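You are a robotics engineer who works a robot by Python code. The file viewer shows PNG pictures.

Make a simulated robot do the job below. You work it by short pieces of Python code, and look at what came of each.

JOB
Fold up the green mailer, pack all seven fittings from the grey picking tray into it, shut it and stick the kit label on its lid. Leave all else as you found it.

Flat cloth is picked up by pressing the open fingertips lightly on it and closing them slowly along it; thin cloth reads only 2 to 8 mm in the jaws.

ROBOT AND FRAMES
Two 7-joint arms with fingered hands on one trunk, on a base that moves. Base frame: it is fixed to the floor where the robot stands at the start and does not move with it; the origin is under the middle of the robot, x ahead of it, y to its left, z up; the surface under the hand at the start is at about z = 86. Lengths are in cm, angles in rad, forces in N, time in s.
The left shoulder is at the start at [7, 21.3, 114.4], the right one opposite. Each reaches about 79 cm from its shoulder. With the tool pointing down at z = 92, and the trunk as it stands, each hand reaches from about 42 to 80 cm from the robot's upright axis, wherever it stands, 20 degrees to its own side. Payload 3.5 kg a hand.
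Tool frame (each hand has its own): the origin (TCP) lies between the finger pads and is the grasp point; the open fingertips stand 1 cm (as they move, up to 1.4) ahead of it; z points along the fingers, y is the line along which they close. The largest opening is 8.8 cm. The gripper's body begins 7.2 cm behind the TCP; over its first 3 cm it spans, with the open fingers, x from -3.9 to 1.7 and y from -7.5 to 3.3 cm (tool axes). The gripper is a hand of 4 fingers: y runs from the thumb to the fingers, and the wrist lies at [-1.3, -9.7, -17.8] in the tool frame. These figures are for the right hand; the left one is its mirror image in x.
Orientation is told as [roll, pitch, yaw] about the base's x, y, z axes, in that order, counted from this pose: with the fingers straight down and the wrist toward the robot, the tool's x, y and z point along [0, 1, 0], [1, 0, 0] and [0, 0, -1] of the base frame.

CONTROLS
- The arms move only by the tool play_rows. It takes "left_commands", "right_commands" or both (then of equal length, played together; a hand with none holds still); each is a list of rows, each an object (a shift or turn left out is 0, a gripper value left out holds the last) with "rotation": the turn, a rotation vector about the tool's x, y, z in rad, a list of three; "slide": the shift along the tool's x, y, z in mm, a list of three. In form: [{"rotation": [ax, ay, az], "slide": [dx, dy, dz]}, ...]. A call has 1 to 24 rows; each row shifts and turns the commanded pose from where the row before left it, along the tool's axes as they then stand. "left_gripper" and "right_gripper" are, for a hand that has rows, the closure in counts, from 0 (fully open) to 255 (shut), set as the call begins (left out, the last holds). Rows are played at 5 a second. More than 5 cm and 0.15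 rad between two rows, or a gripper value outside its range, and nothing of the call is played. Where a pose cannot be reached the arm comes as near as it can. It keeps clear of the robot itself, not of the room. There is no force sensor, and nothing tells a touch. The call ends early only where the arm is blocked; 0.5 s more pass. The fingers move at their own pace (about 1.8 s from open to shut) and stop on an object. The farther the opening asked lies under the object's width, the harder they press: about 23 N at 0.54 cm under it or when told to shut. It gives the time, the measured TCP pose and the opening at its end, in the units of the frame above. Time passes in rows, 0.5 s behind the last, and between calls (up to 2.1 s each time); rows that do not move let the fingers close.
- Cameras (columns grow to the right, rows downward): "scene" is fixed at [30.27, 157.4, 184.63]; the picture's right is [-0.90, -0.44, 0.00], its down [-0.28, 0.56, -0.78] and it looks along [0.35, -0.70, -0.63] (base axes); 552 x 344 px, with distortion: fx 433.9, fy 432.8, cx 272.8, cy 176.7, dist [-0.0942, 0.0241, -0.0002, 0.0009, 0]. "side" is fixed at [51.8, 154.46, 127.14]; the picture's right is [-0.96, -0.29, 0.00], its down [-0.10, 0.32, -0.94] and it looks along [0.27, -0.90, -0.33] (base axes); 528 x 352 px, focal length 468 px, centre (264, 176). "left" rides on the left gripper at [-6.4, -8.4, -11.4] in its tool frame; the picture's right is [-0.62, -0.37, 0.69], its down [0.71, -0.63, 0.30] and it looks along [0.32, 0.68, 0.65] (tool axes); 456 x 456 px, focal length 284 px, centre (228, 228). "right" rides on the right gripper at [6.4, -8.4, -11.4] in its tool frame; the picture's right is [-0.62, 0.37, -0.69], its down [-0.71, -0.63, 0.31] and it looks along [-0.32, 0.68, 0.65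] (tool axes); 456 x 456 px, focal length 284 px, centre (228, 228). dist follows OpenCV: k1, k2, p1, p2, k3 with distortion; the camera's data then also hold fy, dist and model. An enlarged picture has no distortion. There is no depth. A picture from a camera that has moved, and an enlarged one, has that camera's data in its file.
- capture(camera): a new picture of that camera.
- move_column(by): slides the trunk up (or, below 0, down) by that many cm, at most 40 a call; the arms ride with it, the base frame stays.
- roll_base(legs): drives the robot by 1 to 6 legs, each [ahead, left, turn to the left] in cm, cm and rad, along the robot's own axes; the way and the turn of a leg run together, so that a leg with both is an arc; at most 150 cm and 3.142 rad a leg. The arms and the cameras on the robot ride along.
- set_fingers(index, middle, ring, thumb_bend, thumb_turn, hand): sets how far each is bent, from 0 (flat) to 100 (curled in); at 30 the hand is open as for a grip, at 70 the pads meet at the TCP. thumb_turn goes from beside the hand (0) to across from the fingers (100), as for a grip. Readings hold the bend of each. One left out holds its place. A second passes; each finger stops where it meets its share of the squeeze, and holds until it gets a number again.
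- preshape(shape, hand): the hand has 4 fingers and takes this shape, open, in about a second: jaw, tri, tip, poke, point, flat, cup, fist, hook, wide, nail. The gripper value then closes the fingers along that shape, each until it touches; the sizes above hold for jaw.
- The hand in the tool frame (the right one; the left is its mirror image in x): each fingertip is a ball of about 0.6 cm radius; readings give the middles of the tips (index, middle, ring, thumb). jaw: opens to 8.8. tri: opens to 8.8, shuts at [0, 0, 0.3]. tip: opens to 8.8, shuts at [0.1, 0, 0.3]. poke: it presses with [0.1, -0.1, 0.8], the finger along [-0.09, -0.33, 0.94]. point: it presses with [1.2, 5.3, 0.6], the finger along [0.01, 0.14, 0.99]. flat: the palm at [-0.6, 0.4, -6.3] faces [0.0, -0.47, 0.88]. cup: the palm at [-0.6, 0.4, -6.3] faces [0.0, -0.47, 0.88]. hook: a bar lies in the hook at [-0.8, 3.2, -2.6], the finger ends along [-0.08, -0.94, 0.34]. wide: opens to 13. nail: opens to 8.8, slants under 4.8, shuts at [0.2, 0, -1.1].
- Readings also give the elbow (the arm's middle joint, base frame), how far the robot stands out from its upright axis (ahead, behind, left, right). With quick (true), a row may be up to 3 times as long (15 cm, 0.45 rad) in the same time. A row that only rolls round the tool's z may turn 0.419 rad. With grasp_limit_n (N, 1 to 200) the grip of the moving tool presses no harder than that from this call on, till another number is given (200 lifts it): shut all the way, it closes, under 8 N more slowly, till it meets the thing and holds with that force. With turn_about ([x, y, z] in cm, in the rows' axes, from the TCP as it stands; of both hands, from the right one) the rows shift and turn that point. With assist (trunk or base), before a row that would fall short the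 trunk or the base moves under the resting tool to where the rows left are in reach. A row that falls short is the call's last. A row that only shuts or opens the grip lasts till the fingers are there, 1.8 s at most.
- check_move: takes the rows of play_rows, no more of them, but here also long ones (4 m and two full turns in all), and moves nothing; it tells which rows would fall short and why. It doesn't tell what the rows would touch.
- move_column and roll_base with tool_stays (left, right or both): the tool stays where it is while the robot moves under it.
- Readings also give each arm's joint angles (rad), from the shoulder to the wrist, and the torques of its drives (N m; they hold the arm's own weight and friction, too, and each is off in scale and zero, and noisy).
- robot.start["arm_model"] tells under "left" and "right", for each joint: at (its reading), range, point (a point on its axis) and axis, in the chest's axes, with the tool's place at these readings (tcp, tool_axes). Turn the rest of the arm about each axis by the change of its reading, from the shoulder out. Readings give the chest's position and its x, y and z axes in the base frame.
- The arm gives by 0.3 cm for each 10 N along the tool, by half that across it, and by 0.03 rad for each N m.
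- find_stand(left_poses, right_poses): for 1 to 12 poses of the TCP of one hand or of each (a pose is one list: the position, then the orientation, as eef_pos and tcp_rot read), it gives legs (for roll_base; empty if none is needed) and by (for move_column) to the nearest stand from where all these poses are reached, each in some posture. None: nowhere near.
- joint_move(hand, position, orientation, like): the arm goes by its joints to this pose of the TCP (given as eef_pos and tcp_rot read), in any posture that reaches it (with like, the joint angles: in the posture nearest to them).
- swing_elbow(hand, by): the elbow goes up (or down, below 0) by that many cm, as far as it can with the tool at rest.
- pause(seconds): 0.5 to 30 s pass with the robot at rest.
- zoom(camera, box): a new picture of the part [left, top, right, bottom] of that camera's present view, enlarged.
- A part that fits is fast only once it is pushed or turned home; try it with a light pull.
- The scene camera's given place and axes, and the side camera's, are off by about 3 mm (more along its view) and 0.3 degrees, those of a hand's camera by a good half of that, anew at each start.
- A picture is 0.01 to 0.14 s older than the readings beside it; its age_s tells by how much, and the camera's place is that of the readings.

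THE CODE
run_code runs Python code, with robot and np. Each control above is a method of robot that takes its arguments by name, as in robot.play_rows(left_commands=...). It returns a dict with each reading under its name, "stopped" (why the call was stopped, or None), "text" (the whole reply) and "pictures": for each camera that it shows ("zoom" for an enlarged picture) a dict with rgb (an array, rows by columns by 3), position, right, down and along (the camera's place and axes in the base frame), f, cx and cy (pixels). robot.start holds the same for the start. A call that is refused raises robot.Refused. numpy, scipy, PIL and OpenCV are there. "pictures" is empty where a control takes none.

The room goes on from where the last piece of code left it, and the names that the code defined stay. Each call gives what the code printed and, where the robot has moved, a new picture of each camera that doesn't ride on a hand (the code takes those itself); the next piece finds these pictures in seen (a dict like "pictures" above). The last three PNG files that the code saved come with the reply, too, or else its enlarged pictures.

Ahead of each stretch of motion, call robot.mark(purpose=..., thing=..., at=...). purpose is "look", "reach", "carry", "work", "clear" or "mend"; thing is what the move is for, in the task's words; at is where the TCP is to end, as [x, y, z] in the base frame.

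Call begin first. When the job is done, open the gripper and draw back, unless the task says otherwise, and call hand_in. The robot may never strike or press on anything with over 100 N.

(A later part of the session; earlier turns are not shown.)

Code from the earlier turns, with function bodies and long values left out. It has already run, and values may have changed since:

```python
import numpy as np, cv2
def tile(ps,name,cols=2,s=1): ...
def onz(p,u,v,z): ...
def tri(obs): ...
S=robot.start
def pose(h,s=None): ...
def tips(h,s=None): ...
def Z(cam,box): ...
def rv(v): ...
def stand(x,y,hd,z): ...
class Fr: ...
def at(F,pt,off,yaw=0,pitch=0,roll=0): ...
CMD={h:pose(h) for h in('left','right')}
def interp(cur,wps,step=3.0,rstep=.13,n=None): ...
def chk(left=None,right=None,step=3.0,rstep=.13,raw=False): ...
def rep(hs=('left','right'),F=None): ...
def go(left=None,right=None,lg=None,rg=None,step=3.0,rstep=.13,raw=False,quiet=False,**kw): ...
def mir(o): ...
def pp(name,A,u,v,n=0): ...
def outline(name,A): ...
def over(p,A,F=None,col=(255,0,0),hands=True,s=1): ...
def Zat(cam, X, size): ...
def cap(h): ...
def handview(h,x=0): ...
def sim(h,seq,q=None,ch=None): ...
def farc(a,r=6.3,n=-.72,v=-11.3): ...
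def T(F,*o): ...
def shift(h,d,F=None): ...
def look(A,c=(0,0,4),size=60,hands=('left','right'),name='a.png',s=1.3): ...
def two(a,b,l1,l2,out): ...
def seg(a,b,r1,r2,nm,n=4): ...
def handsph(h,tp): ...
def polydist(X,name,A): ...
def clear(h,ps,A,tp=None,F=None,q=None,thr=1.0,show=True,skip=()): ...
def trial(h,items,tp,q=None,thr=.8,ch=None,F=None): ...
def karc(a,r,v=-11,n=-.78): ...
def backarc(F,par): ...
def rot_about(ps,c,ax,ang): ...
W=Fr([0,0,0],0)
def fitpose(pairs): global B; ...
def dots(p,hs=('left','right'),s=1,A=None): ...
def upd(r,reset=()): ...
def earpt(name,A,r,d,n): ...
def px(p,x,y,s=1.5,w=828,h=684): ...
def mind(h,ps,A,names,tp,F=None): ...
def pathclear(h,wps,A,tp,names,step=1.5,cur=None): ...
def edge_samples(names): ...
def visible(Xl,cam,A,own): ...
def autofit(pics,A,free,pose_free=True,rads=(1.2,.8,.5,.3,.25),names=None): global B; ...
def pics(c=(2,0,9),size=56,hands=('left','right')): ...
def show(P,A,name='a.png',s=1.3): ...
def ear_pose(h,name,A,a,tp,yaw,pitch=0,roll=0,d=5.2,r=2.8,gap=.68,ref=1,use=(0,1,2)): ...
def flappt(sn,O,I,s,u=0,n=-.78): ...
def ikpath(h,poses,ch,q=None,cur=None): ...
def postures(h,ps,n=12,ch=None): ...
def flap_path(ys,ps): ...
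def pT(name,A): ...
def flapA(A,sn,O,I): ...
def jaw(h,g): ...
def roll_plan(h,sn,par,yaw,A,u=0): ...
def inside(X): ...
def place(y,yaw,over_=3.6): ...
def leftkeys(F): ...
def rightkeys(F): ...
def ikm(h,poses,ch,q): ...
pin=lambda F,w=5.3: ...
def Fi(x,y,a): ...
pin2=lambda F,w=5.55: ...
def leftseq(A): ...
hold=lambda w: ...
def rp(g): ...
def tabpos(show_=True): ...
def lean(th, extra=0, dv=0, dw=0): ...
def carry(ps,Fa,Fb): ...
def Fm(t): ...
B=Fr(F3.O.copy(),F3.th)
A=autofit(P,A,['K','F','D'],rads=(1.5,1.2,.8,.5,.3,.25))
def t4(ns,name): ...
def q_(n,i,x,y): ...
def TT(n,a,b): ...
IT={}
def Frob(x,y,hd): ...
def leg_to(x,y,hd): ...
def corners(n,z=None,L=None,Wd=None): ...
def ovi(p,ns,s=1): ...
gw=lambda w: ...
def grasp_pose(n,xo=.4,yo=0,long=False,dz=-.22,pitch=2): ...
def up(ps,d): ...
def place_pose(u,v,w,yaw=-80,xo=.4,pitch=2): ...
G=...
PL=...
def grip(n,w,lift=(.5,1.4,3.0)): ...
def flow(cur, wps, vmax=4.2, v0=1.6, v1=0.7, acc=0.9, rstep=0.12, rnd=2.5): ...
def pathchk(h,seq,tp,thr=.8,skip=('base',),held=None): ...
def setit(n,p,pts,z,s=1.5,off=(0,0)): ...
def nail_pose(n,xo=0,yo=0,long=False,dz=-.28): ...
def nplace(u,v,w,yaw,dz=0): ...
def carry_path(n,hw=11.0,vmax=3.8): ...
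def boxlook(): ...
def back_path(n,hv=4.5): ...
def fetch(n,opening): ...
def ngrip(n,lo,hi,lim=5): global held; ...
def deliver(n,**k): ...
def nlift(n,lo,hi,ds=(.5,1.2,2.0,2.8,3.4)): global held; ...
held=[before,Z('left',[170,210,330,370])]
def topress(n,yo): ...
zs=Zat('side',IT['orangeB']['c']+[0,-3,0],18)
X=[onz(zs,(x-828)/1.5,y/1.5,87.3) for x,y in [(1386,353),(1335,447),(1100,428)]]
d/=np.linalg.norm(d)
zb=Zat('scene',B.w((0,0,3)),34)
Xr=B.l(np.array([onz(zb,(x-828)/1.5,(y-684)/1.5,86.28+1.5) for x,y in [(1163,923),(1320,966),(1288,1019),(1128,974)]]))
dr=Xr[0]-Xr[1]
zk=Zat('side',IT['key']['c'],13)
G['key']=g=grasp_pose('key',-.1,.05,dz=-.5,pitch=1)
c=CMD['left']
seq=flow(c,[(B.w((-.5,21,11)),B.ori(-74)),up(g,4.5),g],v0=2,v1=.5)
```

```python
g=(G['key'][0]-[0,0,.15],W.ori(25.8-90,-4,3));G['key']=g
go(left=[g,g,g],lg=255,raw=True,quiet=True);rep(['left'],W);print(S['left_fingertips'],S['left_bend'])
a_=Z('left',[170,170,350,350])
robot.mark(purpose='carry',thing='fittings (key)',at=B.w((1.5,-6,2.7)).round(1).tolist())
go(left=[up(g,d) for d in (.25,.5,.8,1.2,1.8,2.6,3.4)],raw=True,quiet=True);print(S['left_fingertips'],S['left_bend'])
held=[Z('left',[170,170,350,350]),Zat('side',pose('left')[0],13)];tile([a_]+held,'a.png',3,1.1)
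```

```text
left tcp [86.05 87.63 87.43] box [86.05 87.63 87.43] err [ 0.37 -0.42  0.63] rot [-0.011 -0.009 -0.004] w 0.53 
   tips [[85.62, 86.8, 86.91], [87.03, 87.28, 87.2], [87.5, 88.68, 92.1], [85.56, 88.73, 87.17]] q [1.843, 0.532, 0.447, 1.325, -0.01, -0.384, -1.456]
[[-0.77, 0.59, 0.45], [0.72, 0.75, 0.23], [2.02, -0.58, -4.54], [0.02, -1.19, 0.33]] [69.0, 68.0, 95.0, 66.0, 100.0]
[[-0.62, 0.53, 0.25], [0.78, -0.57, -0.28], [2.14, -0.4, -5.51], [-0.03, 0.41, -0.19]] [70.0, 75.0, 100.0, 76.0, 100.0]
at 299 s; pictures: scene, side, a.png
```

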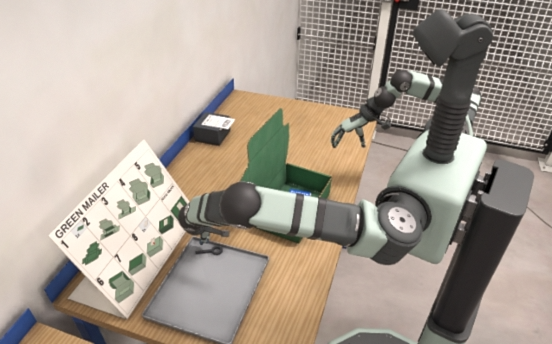

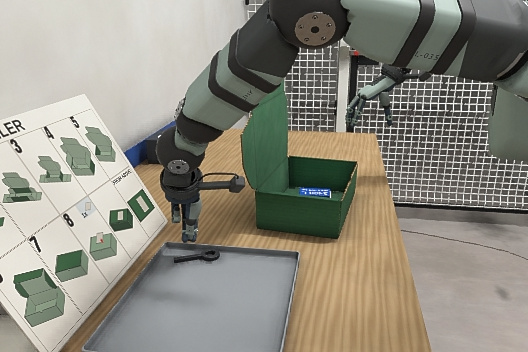

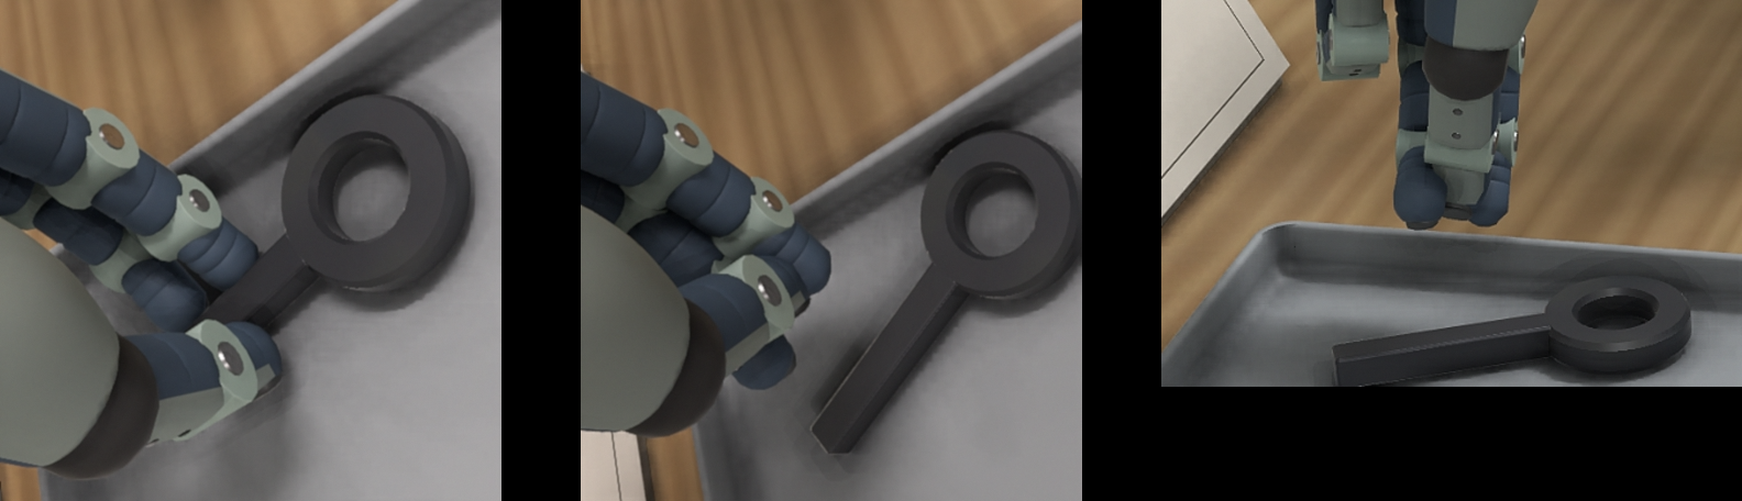

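```python
zk=Zat('side',IT['key']['c'],13);zl=Z('left',[200,150,400,350])
tile([zk,zl],'a.png',2,1.5)
```

```text
at 299 s; pictures: a.png
```

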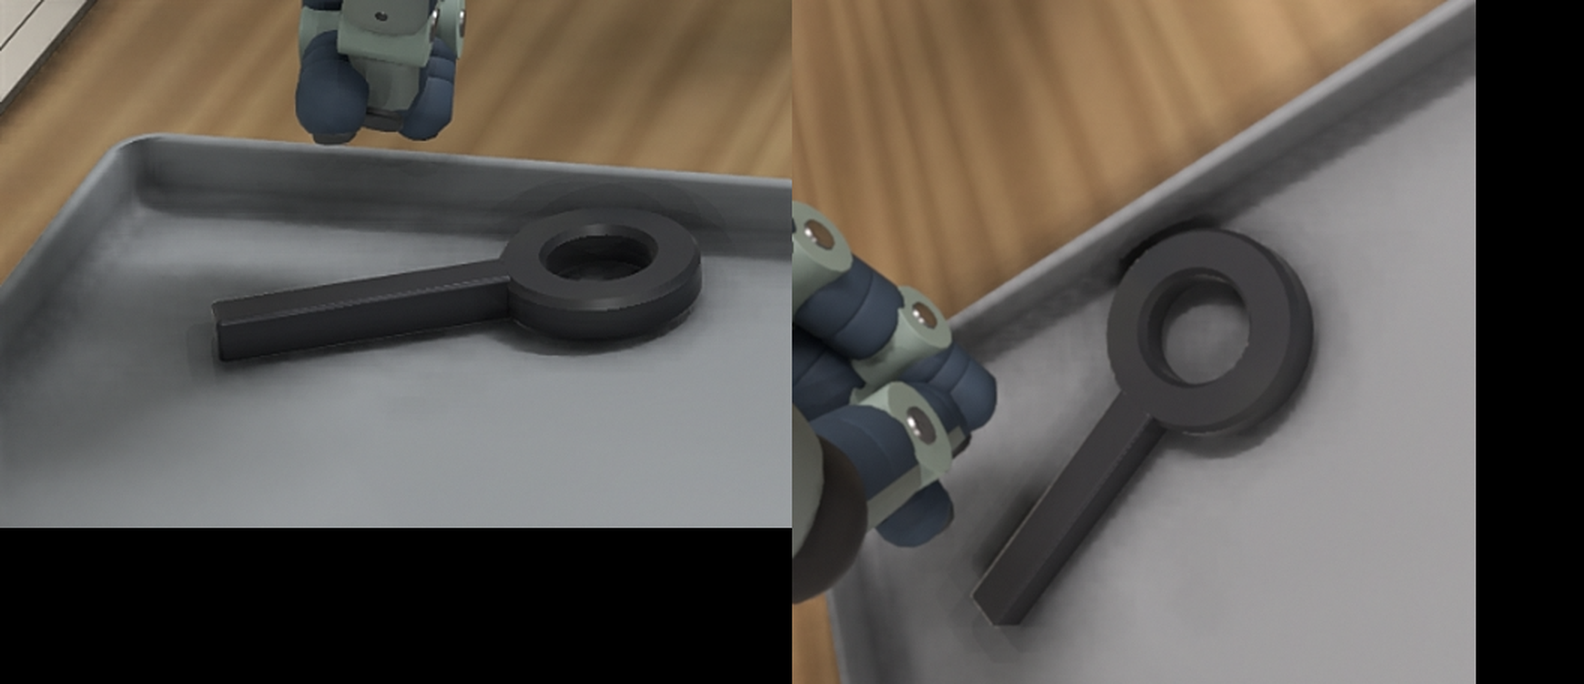

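```python
rc,e1=tri([(zk,599/1.5,250/1.5),(zl,(1194-792)/1.5,325/1.5)]);se,e2=tri([(zk,215/1.5,312/1.5),(zl,(984-792)/1.5,609/1.5)]);print(rc,se,e1,e2)
kd=(se-rc);kd[2]=0;kd/=np.linalg.norm(kd);IT['key'].update(c=rc+kd*2.62,a=np.degrees(np.arctan2(kd[1],kd[0])));print(IT['key'])
G['key']=g=nail_pose('key',0,.1,dz=-.5)
robot.mark(purpose='mend',thing='fittings (key)',at=g[0].round(1).tolist())
upd(robot.preshape(shape='nail',hand='left'))
c=CMD['left'];seq=interp(c,[up(g,3.4)],n=6)
go(left=seq+[up(g,2.7),up(g,1.9),up(g,1.1),up(g,.45),g],lg=gw(1.8),raw=True,quiet=True);rep(['left'],W);print(S['left_fingertips'])
tile([Z('left',[150,170,350,370]),Zat('side',IT['key']['c'],13)],'a.png',2,1.5)
```

```text
[82.52955978 86.64592977 87.40983222] [87.78774841 90.23198205 87.33498641] [np.float64(0.0069445190603701175), np.float64(0.006944519060351246)] [np.float64(0.00942450412733809), np.float64(0.0094245041273529)]
{'c': array([84.69409843, 88.12213181, 87.40983222]), 'a': np.float64(34.29374707760196), 'L': 8.3, 'W': 0.75}
left tcp [84.56 88.25 85.77] box [84.56 88.25 85.77] err [-0.08  0.05  0.24] rot [-0.005 -0.006  0.001] w 1.86 
   tips [[85.23, 87.01, 86.88], [84.92, 88.91, 89.73], [85.92, 89.91, 90.52], [83.52, 89.36, 87.02]] q [1.792, 0.625, 0.503, 1.403, -0.021, -0.26, -1.398]
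[[-0.15, 1.41, -1.1], [0.68, -0.31, -3.96], [2.07, -0.57, -4.75], [-0.23, -1.49, -1.26]]
at 303 s; pictures: scene, side, a.png
```

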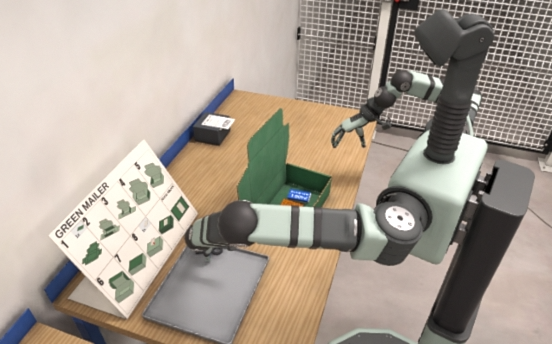

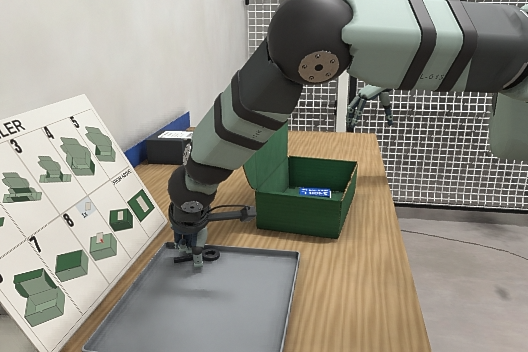

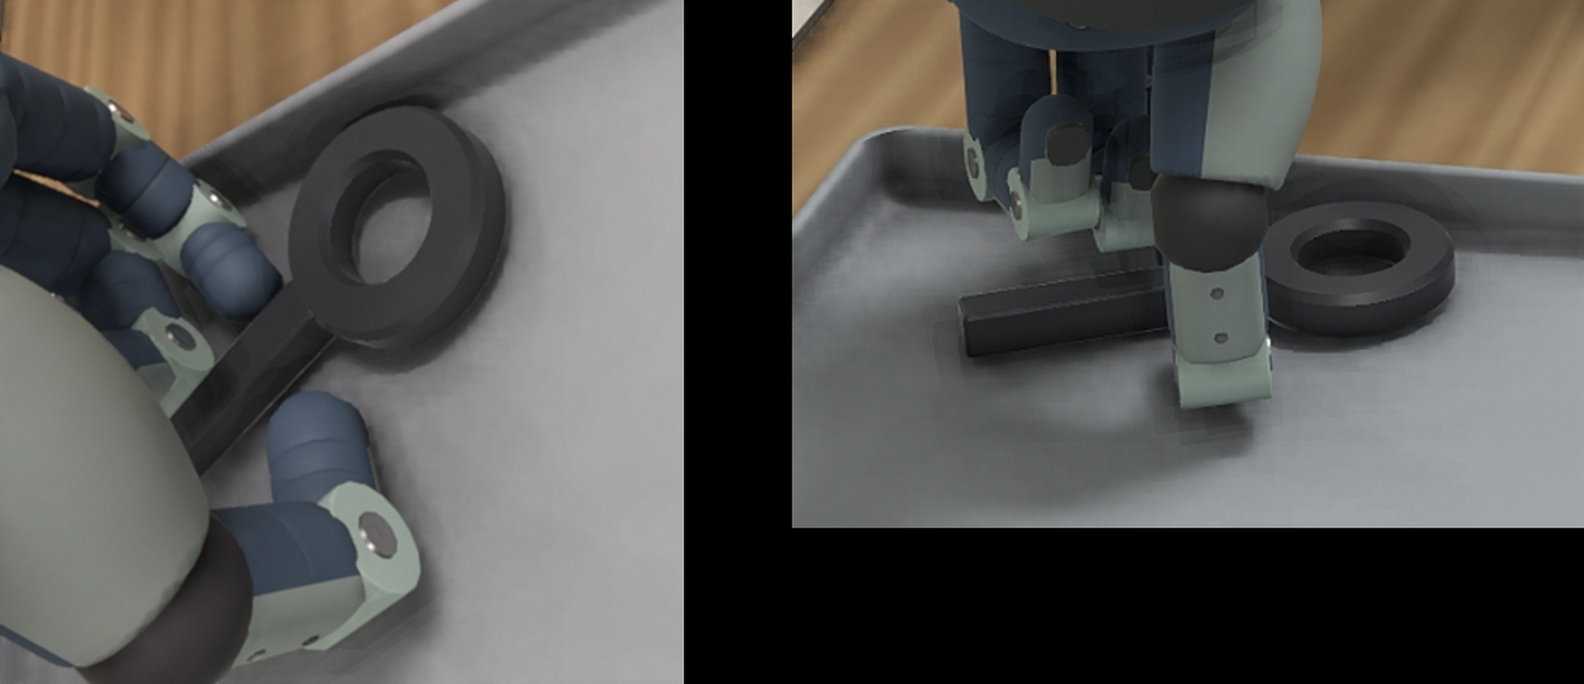

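```python
go(left=[g,up(g,-.05),up(g,-.05)],lg=255,raw=True,quiet=True);rep(['left'],W);print(S['left_fingertips'],S['left_bend'])
a_=Z('left',[150,170,350,370])
robot.mark(purpose='carry',thing='fittings (key)',at=B.w((1.5,-6,1.3)).round(1).tolist())
go(left=[up(g,d) for d in (.15,.35,.6,.9,1.3,1.8)],raw=True,quiet=True);print(S['left_fingertips'],S['left_bend'])
held=[Z('left',[150,170,350,370]),Zat('side',pose('left')[0],13)];tile([a_]+held,'a.png',3,1.1)
```

```text
left tcp [84.69 87.91 85.87] box [84.69 87.91 85.87] err [ 0.05 -0.29  0.39] rot [-0.005 -0.006 -0.001] w 0.61 
   tips [[84.9, 87.11, 86.99], [85.05, 88.57, 89.83], [86.05, 89.57, 90.62], [83.9, 88.69, 87.05]] q [1.791, 0.623, 0.504, 1.401, -0.023, -0.26, -1.398]
[[-0.27, 0.79, -1.11], [0.68, -0.31, -3.96], [2.07, -0.57, -4.75], [-0.21, -1.08, -1.19]] [75.0, 93.0, 95.0, 50.0, 100.0]
[[-0.37, 0.63, -1.04], [0.75, -0.22, -5.0], [2.11, -0.5, -5.41], [-0.13, -0.97, -1.2]] [75.0, 100.0, 100.0, 50.0, 100.0]
at 305 s; pictures: scene, side, a.png
```

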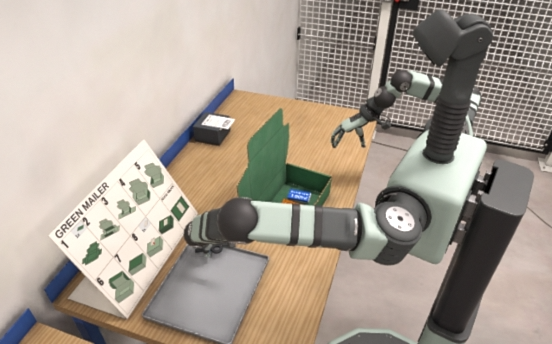

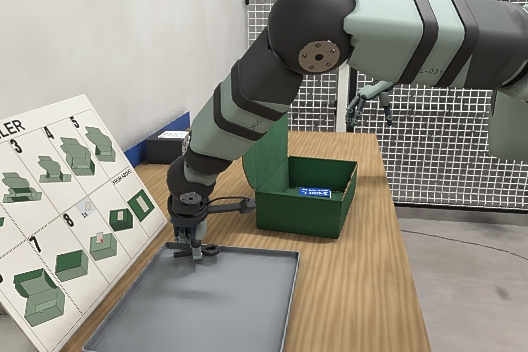

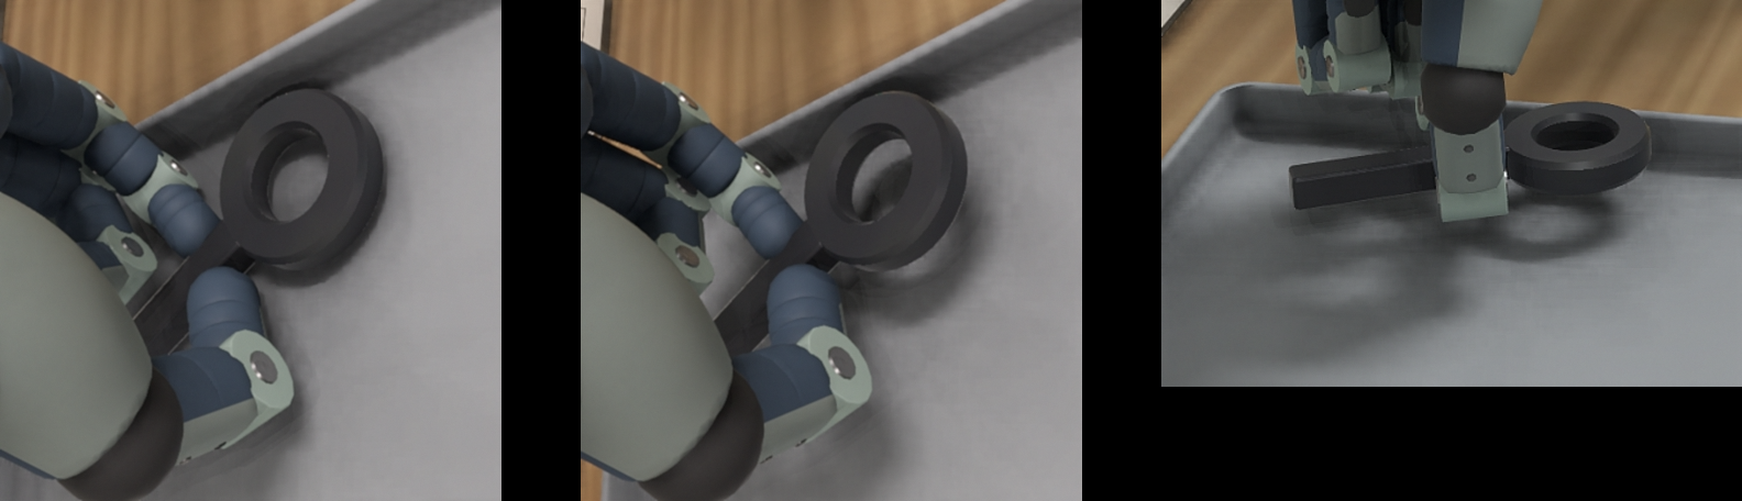

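```python
PL['key']=nplace(1.9,-6.2,1.7,-74,0)
c=CMD['left'];s0=c;c2=up(c,1.6);CMD['left']=c2;seq=[up(c,.7),c2]+carry_path('key',hw=11,vmax=3.8);CMD['left']=s0
pathchk('left',seq,np.array(S['left_fingertips']),1.2)
go(left=seq,raw=True);print(S['left_grip_width']);boxlook()
```

```text
21 rows, ik 0.37 {}
left tcp [71.55 53.69 87.68] box [ 1.86 -6.24  1.4 ] err [-0.04 -0.04  0.22] rot [-0.004 -0.003 -0.003] w 0.25 
   tips [[1.76, -6.95, 2.49], [2.5, -5.81, 6.4], [3.81, -5.17, 6.96], [1.47, -5.34, 2.59]] q [1.782, -0.117, 0.757, 1.428, 0.168, -0.012, -1.065]
0.25
at 310 s; pictures: scene, side, a.png
```

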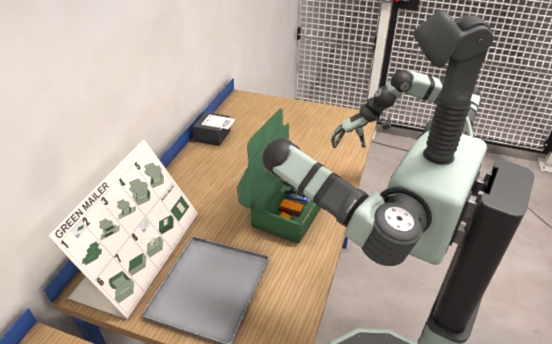

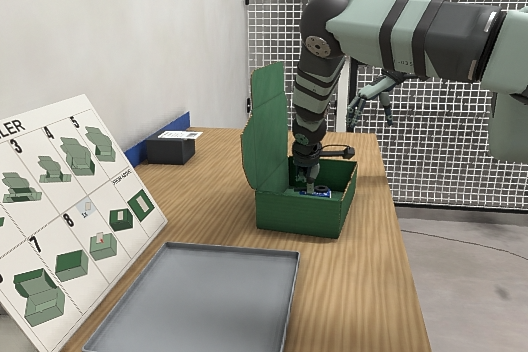

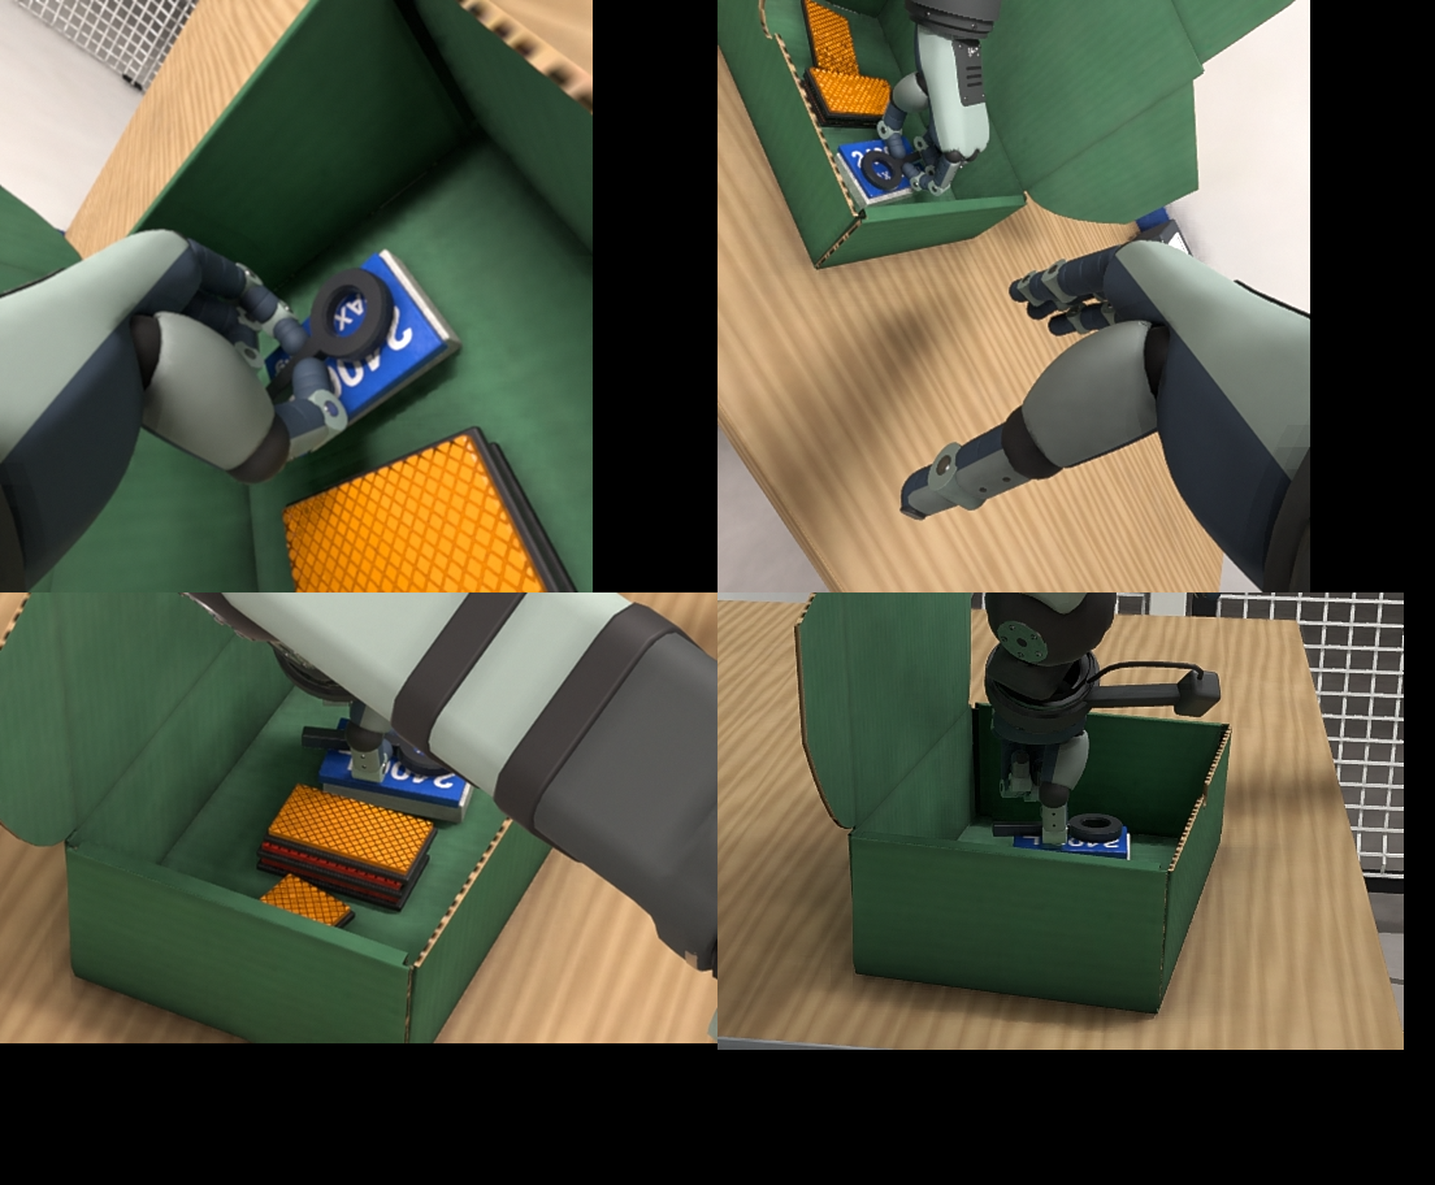

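```python
P=pics((2,0,10),50);A=autofit(P,A,['K','F','D','T','Wl','Wr'],rads=(.8,.5,.3,.25));B=Fr(B.w((0,-.15,0)),B.th)
def wingpt(sn,A,s,d,n):
    sg=1 if sn=='l' else -1
    return pp('W'+sn,A,16+s,sg*(11.75+d),n)
def wing_pose(h,A,Wd,D,yaw,pitch,tp,s=7.6,d=5.6,gap=.68,slide=0):
    sn=h[0];sg=1 if sn=='l' else -1;A2={**A,'W'+sn:Wd,'D':D};R=B.ori(-sg*yaw,pitch);Rp,t=pT('W'+sn,A2);nin=Rp[:,2]
    c=wingpt(sn,A2,s,d,0);off=(np.asarray(tp)[:3]-tp[0])@R.T@B.R
    c=c-nin*(gap+(off@nin).max())
    return (B.w(c)-R@tp[0],R),A2
def wing_seq(h,A,top=127):
    tp=jaw(h,0);w0=A['W'+h[0]];o=[]
    for Wd,D,y,p,gap,d in [(w0,0,101,28,2.2,5.7),(w0,0,101,28,.68,5.7),(10,5,100,28,.68,5.7),(27,8,97,28,.68,5.6),(45,7,93,28,.68,5.5),(65,3,88,27,.68,5.45),(85,0,82,26,.68,5.4),(105,-2,76,25,.68,5.4),(top,-3,70,24,.68,5.4)]:
        ps,A2=wing_pose(h,A,Wd,D,y,p,tp,d=d,gap=gap);o.append(('W%d'%Wd,ps,A2))
    return o
def wall_pinch(h,w=6.2,u=-4.6):
    sg=1 if h=='left' else -1
    return B.w((u,sg*12.4,w)),B.ori(-sg*86,4)
def tuckpt(A,r,v=0,n=0): return pp('T',A,32+r,v,n)
def lidpt(A,s,v=0,n=0): return pp('D',A,16+s,v,n)
A1={**A,'Wl':87,'Wr':87}
def tuck_seq(v=4,yaw=0): return [('T%d'%T_,at(B,tuckpt({**A1,'T':T_,'D':D},5.4,v),(0,0,.3),yaw,p),{**A1,'T':T_,'D':D}) for T_,D,p in [(0,0,22),(25,0,38),(50,0,54),(80,2,72),(108,4,90)]]
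def vgrip(h,T_,D,v=3,rt=4.5,rl=4.8,yaw=0):
    A2={**A1,'T':T_,'D':D};a=tuckpt(A2,rt,v,-.72);b=lidpt(A2,16-rl,v,-.72);d=b-a;L=np.linalg.norm(d)
    p=np.degrees(np.arctan2(d[2],d[0]));g=np.clip((9.9-L)/8.65*255,0,255);tp=jaw(h,g)
    return at(B,(a+b)/2,(tp[3]+(tp[0]+tp[1])/2)/2,yaw,p),g,A2,p
for T_,D in [(71,5),(71,25),(75,40),(90,52),(106,62),(106,72)]:
    ps,g,A2,p=vgrip('left',T_,D);print(T_,D,B.l(ps[0]).round(1),round(p),round(g),tuckpt(A2,7.2).round(1),clear('left',ps,A2,jaw('left',g),show=False,thr=.6))
SL=[wall_pinch('left')]+[x[1] for x in wing_seq('left',A)[::2]]+[x[1] for x in tuck_seq()]+[vgrip('left',T_,D)[0] for T_,D in [(71,20),(90,52),(106,72)]]
SR=[x[1] for x in wing_seq('right',A)[::2]]+[wall_pinch('right')]
qL=np.array(S['left_joint angles']);qR=np.array([1.8,.6,.6,1.6,-.2,-.3,-1.5])
for x,y,hd,z in [(25.9,72.4,-.116,121.4),(16,62,0,121.4),(12,60,0,121.4),(12,54,0,121.4),(8,56,0,121.4),(16,54,.1,121.4),(12,54,.1,121.4),(12,54,.1,127),(16,50,.2,121.4)]:
    ch=stand(x,y,hd,z);print((x,y,hd,z),ikm('left',SL,ch,qL)[0],ikm('right',SR,ch,qR)[0])
```

```text
pose [ 0.28 -0.03 -0.6 ] [70.01 59.91 86.28] -0.93 {'K': np.float64(88.8), 'F': np.float64(89.8), 'D': np.float64(-1.5), 'T': np.float64(-1.5), 'Wl': np.float64(1.2), 'Wr': np.float64(-12.3)} n 1311 med 0.33
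71 5 [ 5.9  2.9 22.4] -52 44 [ 0.4  0.  25.7] ['D:idxT -0.1', 'T:thT -0.0']
71 25 [ 1.1  2.9 20.7] -32 44 [-5.3  0.  21.8] ['D:idxT -0.1', 'T:thT -0.0']
75 40 [-2.   2.9 18.2] -15 48 [-8.2  0.  17.4] ['D:idxT -0.1', 'T:thT -0.0']
90 52 [-3.6  2.9 15.4] 4 68 [-8.6  0.  12.3] ['D:idxT -0.1', 'T:thT -0.1']
106 62 [-4.3  2.9 12.9] 22 93 [-7.2  0.   8.6] ['D:idxT -0.1', 'T:thT -0.1']
106 72 [-4.9  2.9 10.6] 32 93 [-7.1  0.   5.9] ['F:thT 0.3', 'D:idxT -0.1', 'T:thT -0.1']
(25.9, 72.4, -0.116, 121.4) [0.43, 0.81, 0.91, 0.9, 0.62, 0.45, 0.28, 0.07, -13.6, -47.6, -94.2, -53.2, 0.13, -19.2] [-6.3, -2.0, 0.48, 0.9, 0.84, 0.66]
(16, 62, 0, 121.4) [0.84, -8.2, -5.1, 0.55, 1.06, 1.04, 0.48, 0.39, 0.08, -52.6, -113.0, 0.15, -153.7, -162.5] [-9.8, -4.9, 0.5, 1.0, 1.02, 0.89]
(12, 60, 0, 121.4) [0.81, -13.0, -9.6, -3.3, 0.8, 1.07, 0.53, 0.54, 0.6, 0.26, -2.2, 0.11, 0.42, 0.18] [-13.1, -8.6, -2.2, 0.55, 1.01, 1.01]
(12, 54, 0, 121.4) [0.9, -15.0, -11.4, -5.6, 0.58, 1.09, 0.61, 0.68, 0.55, 0.28, -3.3, 0.2, 0.6, 0.28] [-11.6, -7.0, -0.6, 0.1, -102.1, -103.8]
(8, 56, 0, 121.4) [0.81, -18.0, -15.0, -8.7, -2.1, 0.8, 0.62, 0.76, 0.75, 0.4, 0.09, -3.2, -57.2, -53.0] [-15.8, -11.6, -5.1, 0.49, 0.95, 0.78]
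(16, 54, 0.1, 121.4) [0.83, -12.7, -9.6, -3.2, 0.67, 1.04, 0.46, 0.56, 0.49, 0.21, -6.0, 0.11, 0.56, 0.12] [-5.8, -0.8, 0.35, 0.95, 0.86, 0.8]
(12, 54, 0.1, 121.4) [0.77, -16.6, -13.5, -7.3, -0.5, 0.34, 0.41, 0.68, 0.64, 0.33, 0.02, -1.1, -32.2, 0.14] [-9.8, -5.1, 0.58, 1.13, 1.07, 0.91]
(12, 54, 0.1, 127) [0.73, -17.5, -14.6, -8.4, -1.9, 0.82, 0.65, 0.76, 0.64, 0.28, -0.6, -1.1, 0.44, 0.5] [-10.9, -6.3, 0.25, 1.03, 1.13, 0.89]
(16, 50, 0.2, 121.4) [0.76, -16.0, -12.9, -6.9, 0.25, 0.97, 0.65, 0.7, 0.53, 0.26, -3.4, 0.07, 0.55, 0.41] [-3.1, 0.59, 0.98, 0.96, 0.75, 0.7]
at 310 s; pictures: 851_zoom.png, 852_zoom.png
```

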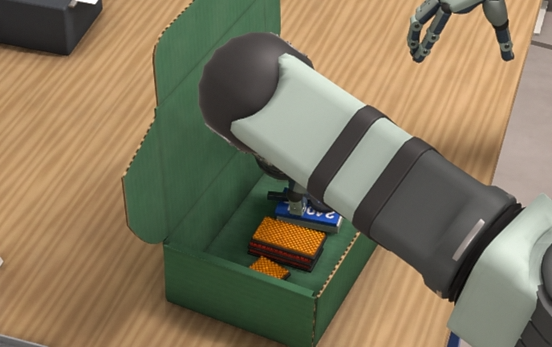

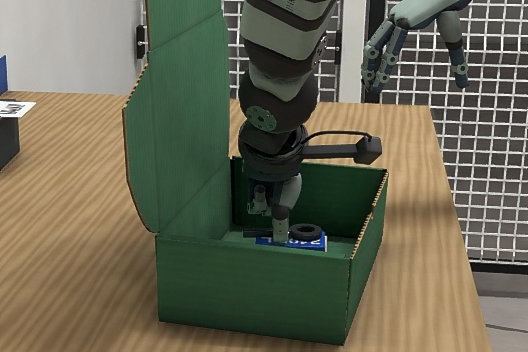

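```python
def wing_seq(h,A,top=127,y0=96,p0=24):
    tp=jaw(h,0);w0=A['W'+h[0]];o=[]
    for Wd,D,y,p,gap,d in [(w0,0,y0,p0,2.0,5.7),(w0,0,y0,p0,.68,5.7),(10,5,y0,p0,.68,5.7),(27,8,y0-2,p0,.68,5.6),(45,7,90,p0,.68,5.5),(65,3,86,25,.68,5.45),(85,0,81,26,.68,5.4),(105,-2,76,26,.68,5.4),(top,-3,70,26,.68,5.4)]:
        ps,A2=wing_pose(h,A,Wd,D,y,p,tp,s=8,d=d,gap=gap);o.append(('W%d'%Wd,ps,A2))
    return o
def tuck_seq(v=4,yaw=0): return [('T%d'%T_,at(B,tuckpt({**A1,'T':T_,'D':D},5.4,v),(0,0,.3),yaw,p),{**A1,'T':T_,'D':D}) for T_,D,p in [(0,0,20),(25,-2,33),(50,-6,45),(80,-12,60),(108,-18,72)]]
def vpre(h,v,D=5,s=13.3,p=-24): return at(B,lidpt({**A1,'T':71,'D':D},s,v,-.72),jaw(h,0)[1],0,p)
def best(h,ps_list,ch):
    o=None
    for q0 in ([1.8,.6,.6,1.6,-.2,-.3,-1.5],[2.2,0,.7,1.6,.6,.3,0],[2.4,-.2,1.0,1.4,1.1,-.2,0]):
        r=ikm(h,ps_list,ch,np.array(q0))[0]
        if o is None or min(r)>min(o):o=r
    return o
res=[]
for x,y,hd in [(x,y,hd) for x in (10,14,18) for y in (44,50,56) for hd in (.1,.25,.4)]:
    ch=stand(x,y,hd,121.4)
    a=best('right',[w[1] for w in wing_seq('right',A)[::4]],ch);b=best('left',[wall_pinch('left')],ch)
    if min(a)<.1 or min(b)<.1: continue
    for h,v in(('left',4),('right',-4)):
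        c=best(h,[t[1] for t in tuck_seq(v)[::2]],ch);d=best(h,[vpre(h,v)]+[vgrip(h,T_,D,v)[0] for T_,D in [(75,40),(106,72)]],ch)
        res.append((min(a+b+c+d),x,y,hd,h,a,b,c,d))
res.sort(key=lambda r:-r[0])
for r in res[:12]:print(r)
```

```text
(0.19, 18, 50, 0.1, 'left', [0.19, 1.1, 0.75], [0.99], [0.63, 0.47, 0.31], [0.4, 0.59, 0.24])
(0.18, 18, 44, 0.1, 'left', [0.34, 1.05, 0.78], [0.99], [0.67, 0.43, 0.18], [0.51, 0.62, 0.2])
(0.15, 18, 50, 0.25, 'left', [0.69, 0.9, 0.63], [0.77], [0.58, 0.61, 0.18], [0.15, 0.49, 0.36])
(0.11, 18, 44, 0.25, 'left', [0.66, 0.73, 0.65], [0.84], [0.73, 0.57, 0.11], [0.27, 0.63, 0.32])
(0.03, 18, 44, 0.4, 'left', [0.74, 0.73, 0.52], [0.62], [0.5, 0.71, 0.21], [0.03, 0.4, 0.43])
(-1.3, 18, 56, 0.25, 'left', [0.52, 0.88, 0.65], [0.69], [0.42, 0.54, 0.19], [-1.3, 0.33, 0.12])
(-2.8, 14, 44, 0.4, 'left', [0.61, 0.9, 0.68], [0.48], [0.41, 0.66, 0.39], [-2.8, 0.22, 0.56])
(-6.4, 18, 50, 0.4, 'left', [0.76, 0.67, 0.54], [0.55], [0.4, 0.58, 0.09], [-6.4, 0.27, 0.47])
(-9.2, 14, 50, 0.4, 'left', [0.51, 0.85, 0.68], [0.44], [0.29, 0.52, 0.24], [-9.2, 0.12, 0.47])
(-12.0, 18, 44, 0.1, 'right', [0.34, 1.05, 0.78], [0.99], [0.18, 0.04, 0.19], [-5.5, 0.15, -12.0])
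(-13.6, 18, 56, 0.4, 'left', [0.6, 0.6, 0.51], [0.48], [0.24, 0.42, 0.04], [-13.6, 0.13, 0.38])
(-19.0, 14, 44, 0.4, 'right', [0.61, 0.9, 0.68], [0.48], [0.38, 0.19, -19.0], [0.34, 0.5, -2.1])
at 310 s; pictures: none, as the robot has not moved
```

```python
WL=wing_seq('left',A,y0=99)
c=shift('left',(0,0,.25));pre=WL[0][1];print(B.l(pre[0]))
sl=[c,c]+flow(c,[up(c,5.5),(B.w((.5,0,11)),B.ori(-78,4)),(B.w((0,13,12.5)),B.ori(-85,12)),(B.w((3,24.5,14)),B.ori(-93,20)),(B.w((10.5,25.5,14.2)),pre[1]),pre],v0=1,v1=.9)
pathchk('left',sl,np.array(S['left_fingertips']),1.5)
wp=wall_pinch('right');c=CMD['right']
sr=flow(c,[(B.w((-5.2,-14,13.5)),wp[1]),up(wp,4),wp],v0=.6,v1=.6,vmax=2.6,rstep=.11)
pathchk('right',sr,jaw('right',125),1.0)
print(len(sl),len(sr))
trial('left',WL,jaw('left',0),thr=.7)
sr=[c]*max(0,len(sl)-len(sr))+sr
r=chk(sl,sr,raw=True)
```

```text
[11.55189644 21.95029144 13.97931244]
17 rows, ik 0.34 {}
15 rows, ik 0.22 {}
17 15
W1 ik 0.0/0.90 []
W1 ik 0.0/0.96 ['Wl:idxT -0.1']
W10 ik 0.0/0.97 ['Wl:idxT -0.1']
W27 ik 0.0/0.96 ['Wl:idxT -0.1']
W45 ik 0.0/0.81 ['Wl:idxT -0.1']
W65 ik 0.0/0.70 ['Wl:idxT -0.1']
W85 ik 0.0/0.60 ['Wl:idxT -0.1']
W105 ik 0.0/0.53 ['Wl:midT -0.1']
W127 ik 0.0/0.45 ['Wl:ringT -0.1']
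check 17 rows: every row is in reach
left fingertips at the last pose, as now bent (base frame): [[81.5, 81.5, 101.5], [82.9, 83.6, 104.6], [84.4, 83.8, 105.1], [81.9, 83.0, 100.9]]
right fingertips at the last pose, as now bent (base frame): [[65.1, 52.3, 92.7], [66.5, 52.4, 92.6], [67.9, 52.3, 93.0], [64.8, 42.5, 92.2]]
at 310 s; pictures: scene, side
```

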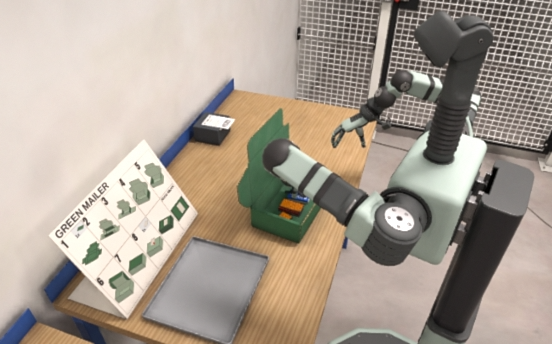

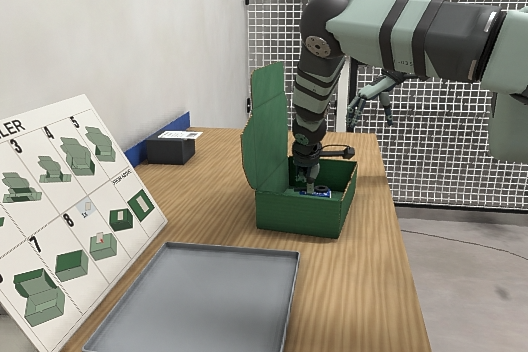

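```python
robot.mark(purpose='reach',thing='green mailer (left wing of the lid)',at=pre[0].round(1).tolist())
go(left=sl,right=sr,lg=gw(2.0),rg=125,raw=True)
upd(robot.preshape(shape='jaw',hand='left'))
P=pics((2,0,10),50);A=autofit(P,A,['K','F','D','Wl','Wr'],rads=(.8,.5,.3,.25));show(P,A);rep()
```

```text
left tcp [ 81.98  81.71 100.16] box [11.62 22.14 13.88] err [ 0.06  0.19 -0.1 ] rot [ 0.     0.001 -0.004] w 2.0 
   tips [[11.21, 21.1, 15.43], [12.57, 23.91, 17.46], [14.05, 24.25, 17.88], [11.76, 24.22, 14.32]] q [1.812, 0.67, 0.705, 1.199, -0.325, -1.096, -1.634]
right tcp [65.06 47.52 92.57] box [ -4.75 -12.32   6.29] err [-0.15  0.08  0.09] rot [0.001 0.001 0.001] w 4.47 
   tips [[-5.1, -9.45, 6.22], [-3.62, -9.6, 6.16], [-2.26, -9.57, 6.49], [-4.93, -15.22, 5.93]] q [2.032, 0.951, 0.646, 1.866, 0.4, -0.565, -2.15]
pose [0.09 0.04 0.05] [70.1  59.8  86.28] -0.88 {'K': np.float64(89.3), 'F': np.float64(90.0), 'D': np.float64(-2.3), 'Wl': np.float64(0.8), 'Wr': np.float64(-12.8)} n 1648 med 0.43
left tcp [ 81.97  81.75 100.17] box [11.54 22.13 13.89] err [ 0.05  0.23 -0.09] rot [-0.    -0.001 -0.004] w 8.23 
   tips [[10.37, 17.74, 15.68], [11.71, 17.69, 15.37], [13.31, 17.74, 15.47], [12.21, 26.42, 11.74]] q [1.813, 0.67, 0.705, 1.201, -0.325, -1.096, -1.634]
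right tcp [65.04 47.52 92.6 ] box [ -4.87 -12.36   6.32] err [-0.17  0.08  0.12] rot [ 0.001 -0.     0.001] w 4.47 
   tips [[-5.22, -9.49, 6.25], [-3.74, -9.64, 6.19], [-2.38, -9.61, 6.53], [-5.05, -15.26, 5.96]] q [2.033, 0.953, 0.646, 1.866, 0.4, -0.565, -2.152]
at 315 s; pictures: scene, side, a.png
```

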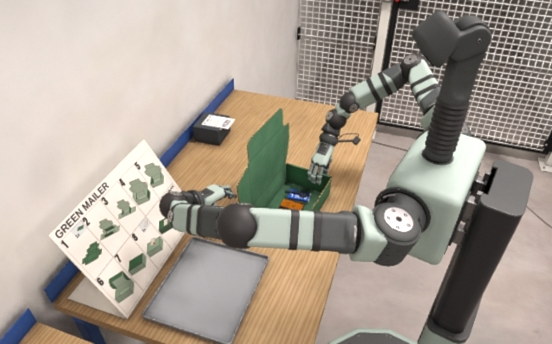

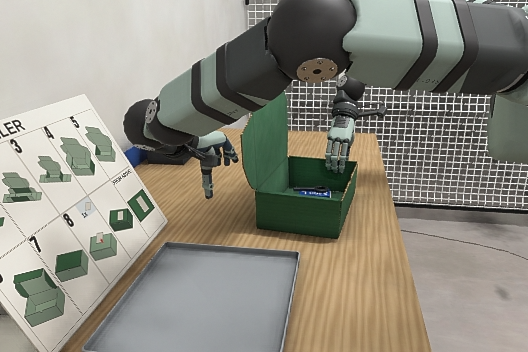

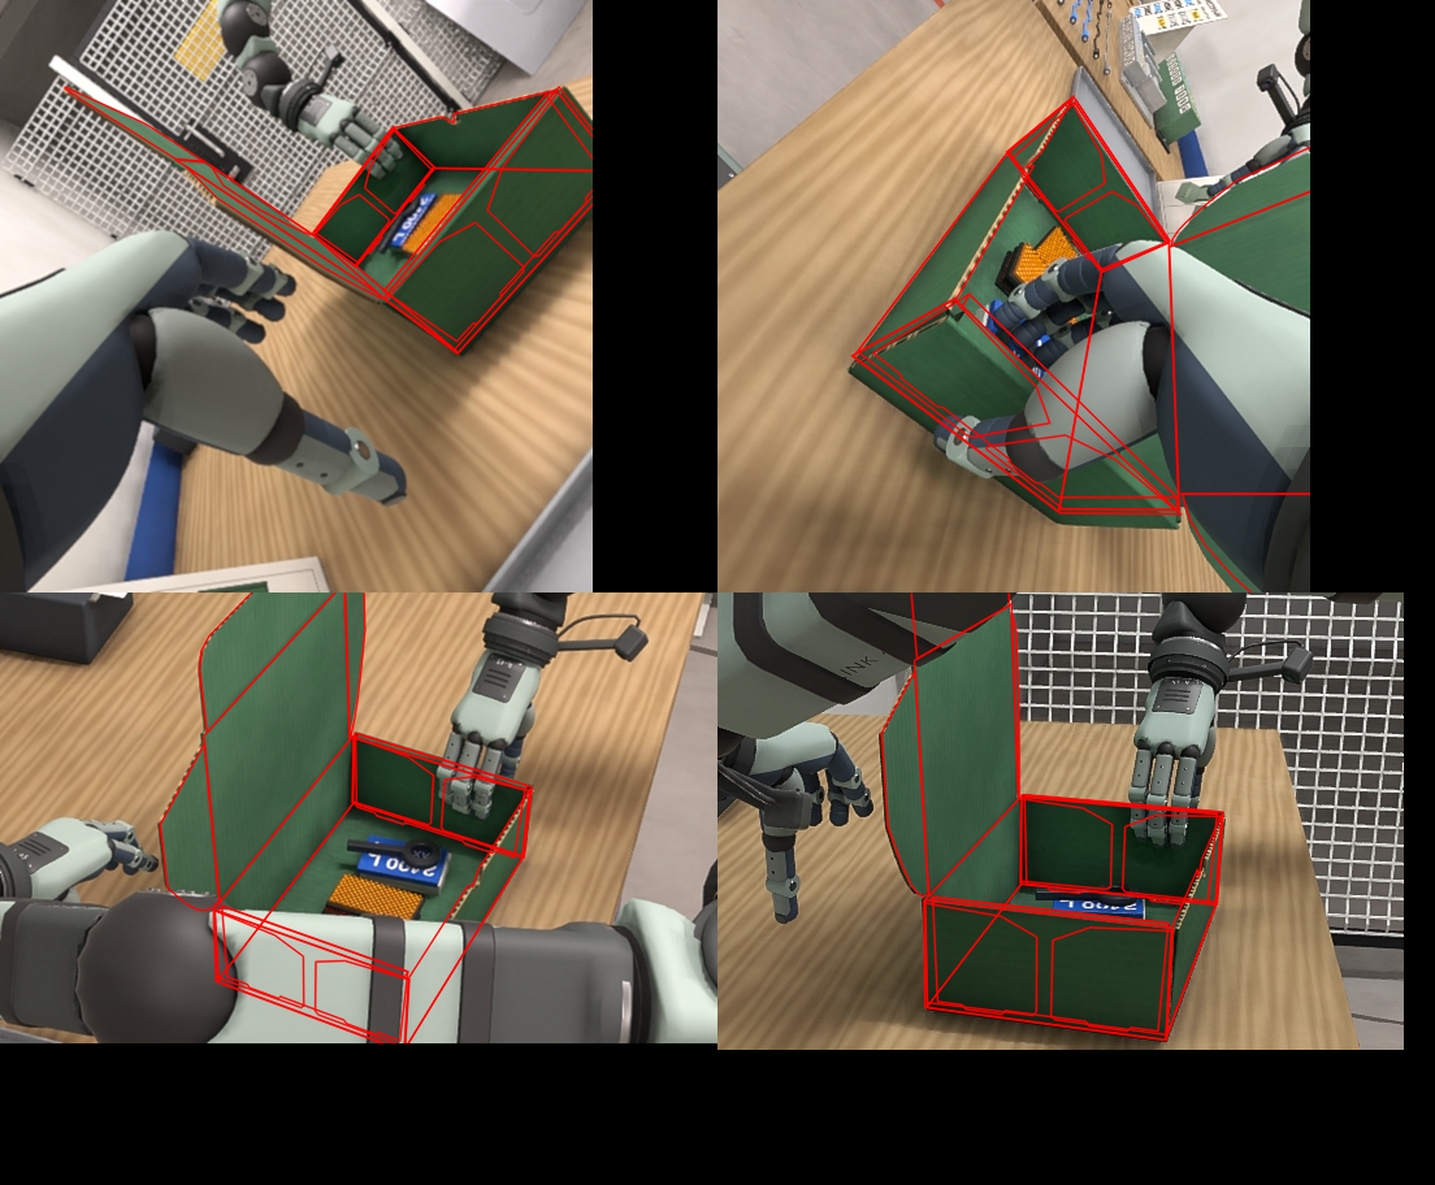

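```python
c=shift('right',(0,-.35,0))
robot.mark(purpose='work',thing='green mailer (left wing of the lid)',at=WL[-1][1][0].round(1).tolist())
WL=wing_seq('left',A,y0=99)
go(right=[c]*5+[up(c,-.35),up(c,-.65)],left=[CMD['left']]*4+interp(CMD['left'],[WL[1][1]],n=3),rg=255,raw=True,quiet=True)
go(left=[w[1] for w in WL[2:6]],step=1.1,rstep=.08)
A.update(Wl=65,D=3)
P=pics((4,6,12),44);A=autofit(P,A,['K','D','Wl'],rads=(1.2,.8,.5,.3,.25));show(P,A);rep()
```

```text
left tcp [ 73.85  78.96 100.  ] box [ 3.46 19.21 13.72] err [ 0.02 -0.03 -0.03] rot [-0.001 -0.001  0.003] w 8.77 
   tips [[3.26, 14.64, 15.56], [4.67, 14.64, 15.56], [6.06, 14.86, 15.82], [3.12, 23.69, 11.51]] q [2.077, 0.862, 0.531, 1.848, -0.213, -0.536, -1.695]
pose [-0.28  0.45  1.31] [69.83 60.25 86.28] 0.43 {'K': np.float64(92.5), 'D': np.float64(5.4), 'Wl': np.float64(40.8)} n 863 med 0.43
left tcp [ 73.85  78.96 100.  ] box [ 4.16 18.68 13.72] err [ 0.02 -0.03 -0.03] rot [-0.001 -0.001  0.003] w 8.77 
   tips [[3.86, 14.11, 15.56], [5.27, 14.08, 15.56], [6.66, 14.27, 15.82], [3.92, 23.16, 11.51]] q [2.077, 0.862, 0.531, 1.848, -0.213, -0.536, -1.695]
right tcp [65.05 47.1  92.02] box [ -4.87 -13.12   5.74] err [-0.15  0.02  0.19] rot [-0.002  0.001  0.006] w 0.28 
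   tips [[-5.23, -12.67, 5.52], [-3.91, -12.5, 5.47], [-2.42, -12.18, 5.71], [-4.68, -14.19, 5.46]] q [2.025, 0.949, 0.637, 1.854, 0.393, -0.572, -2.166]
at 319 s; pictures: scene, side, a.png
```

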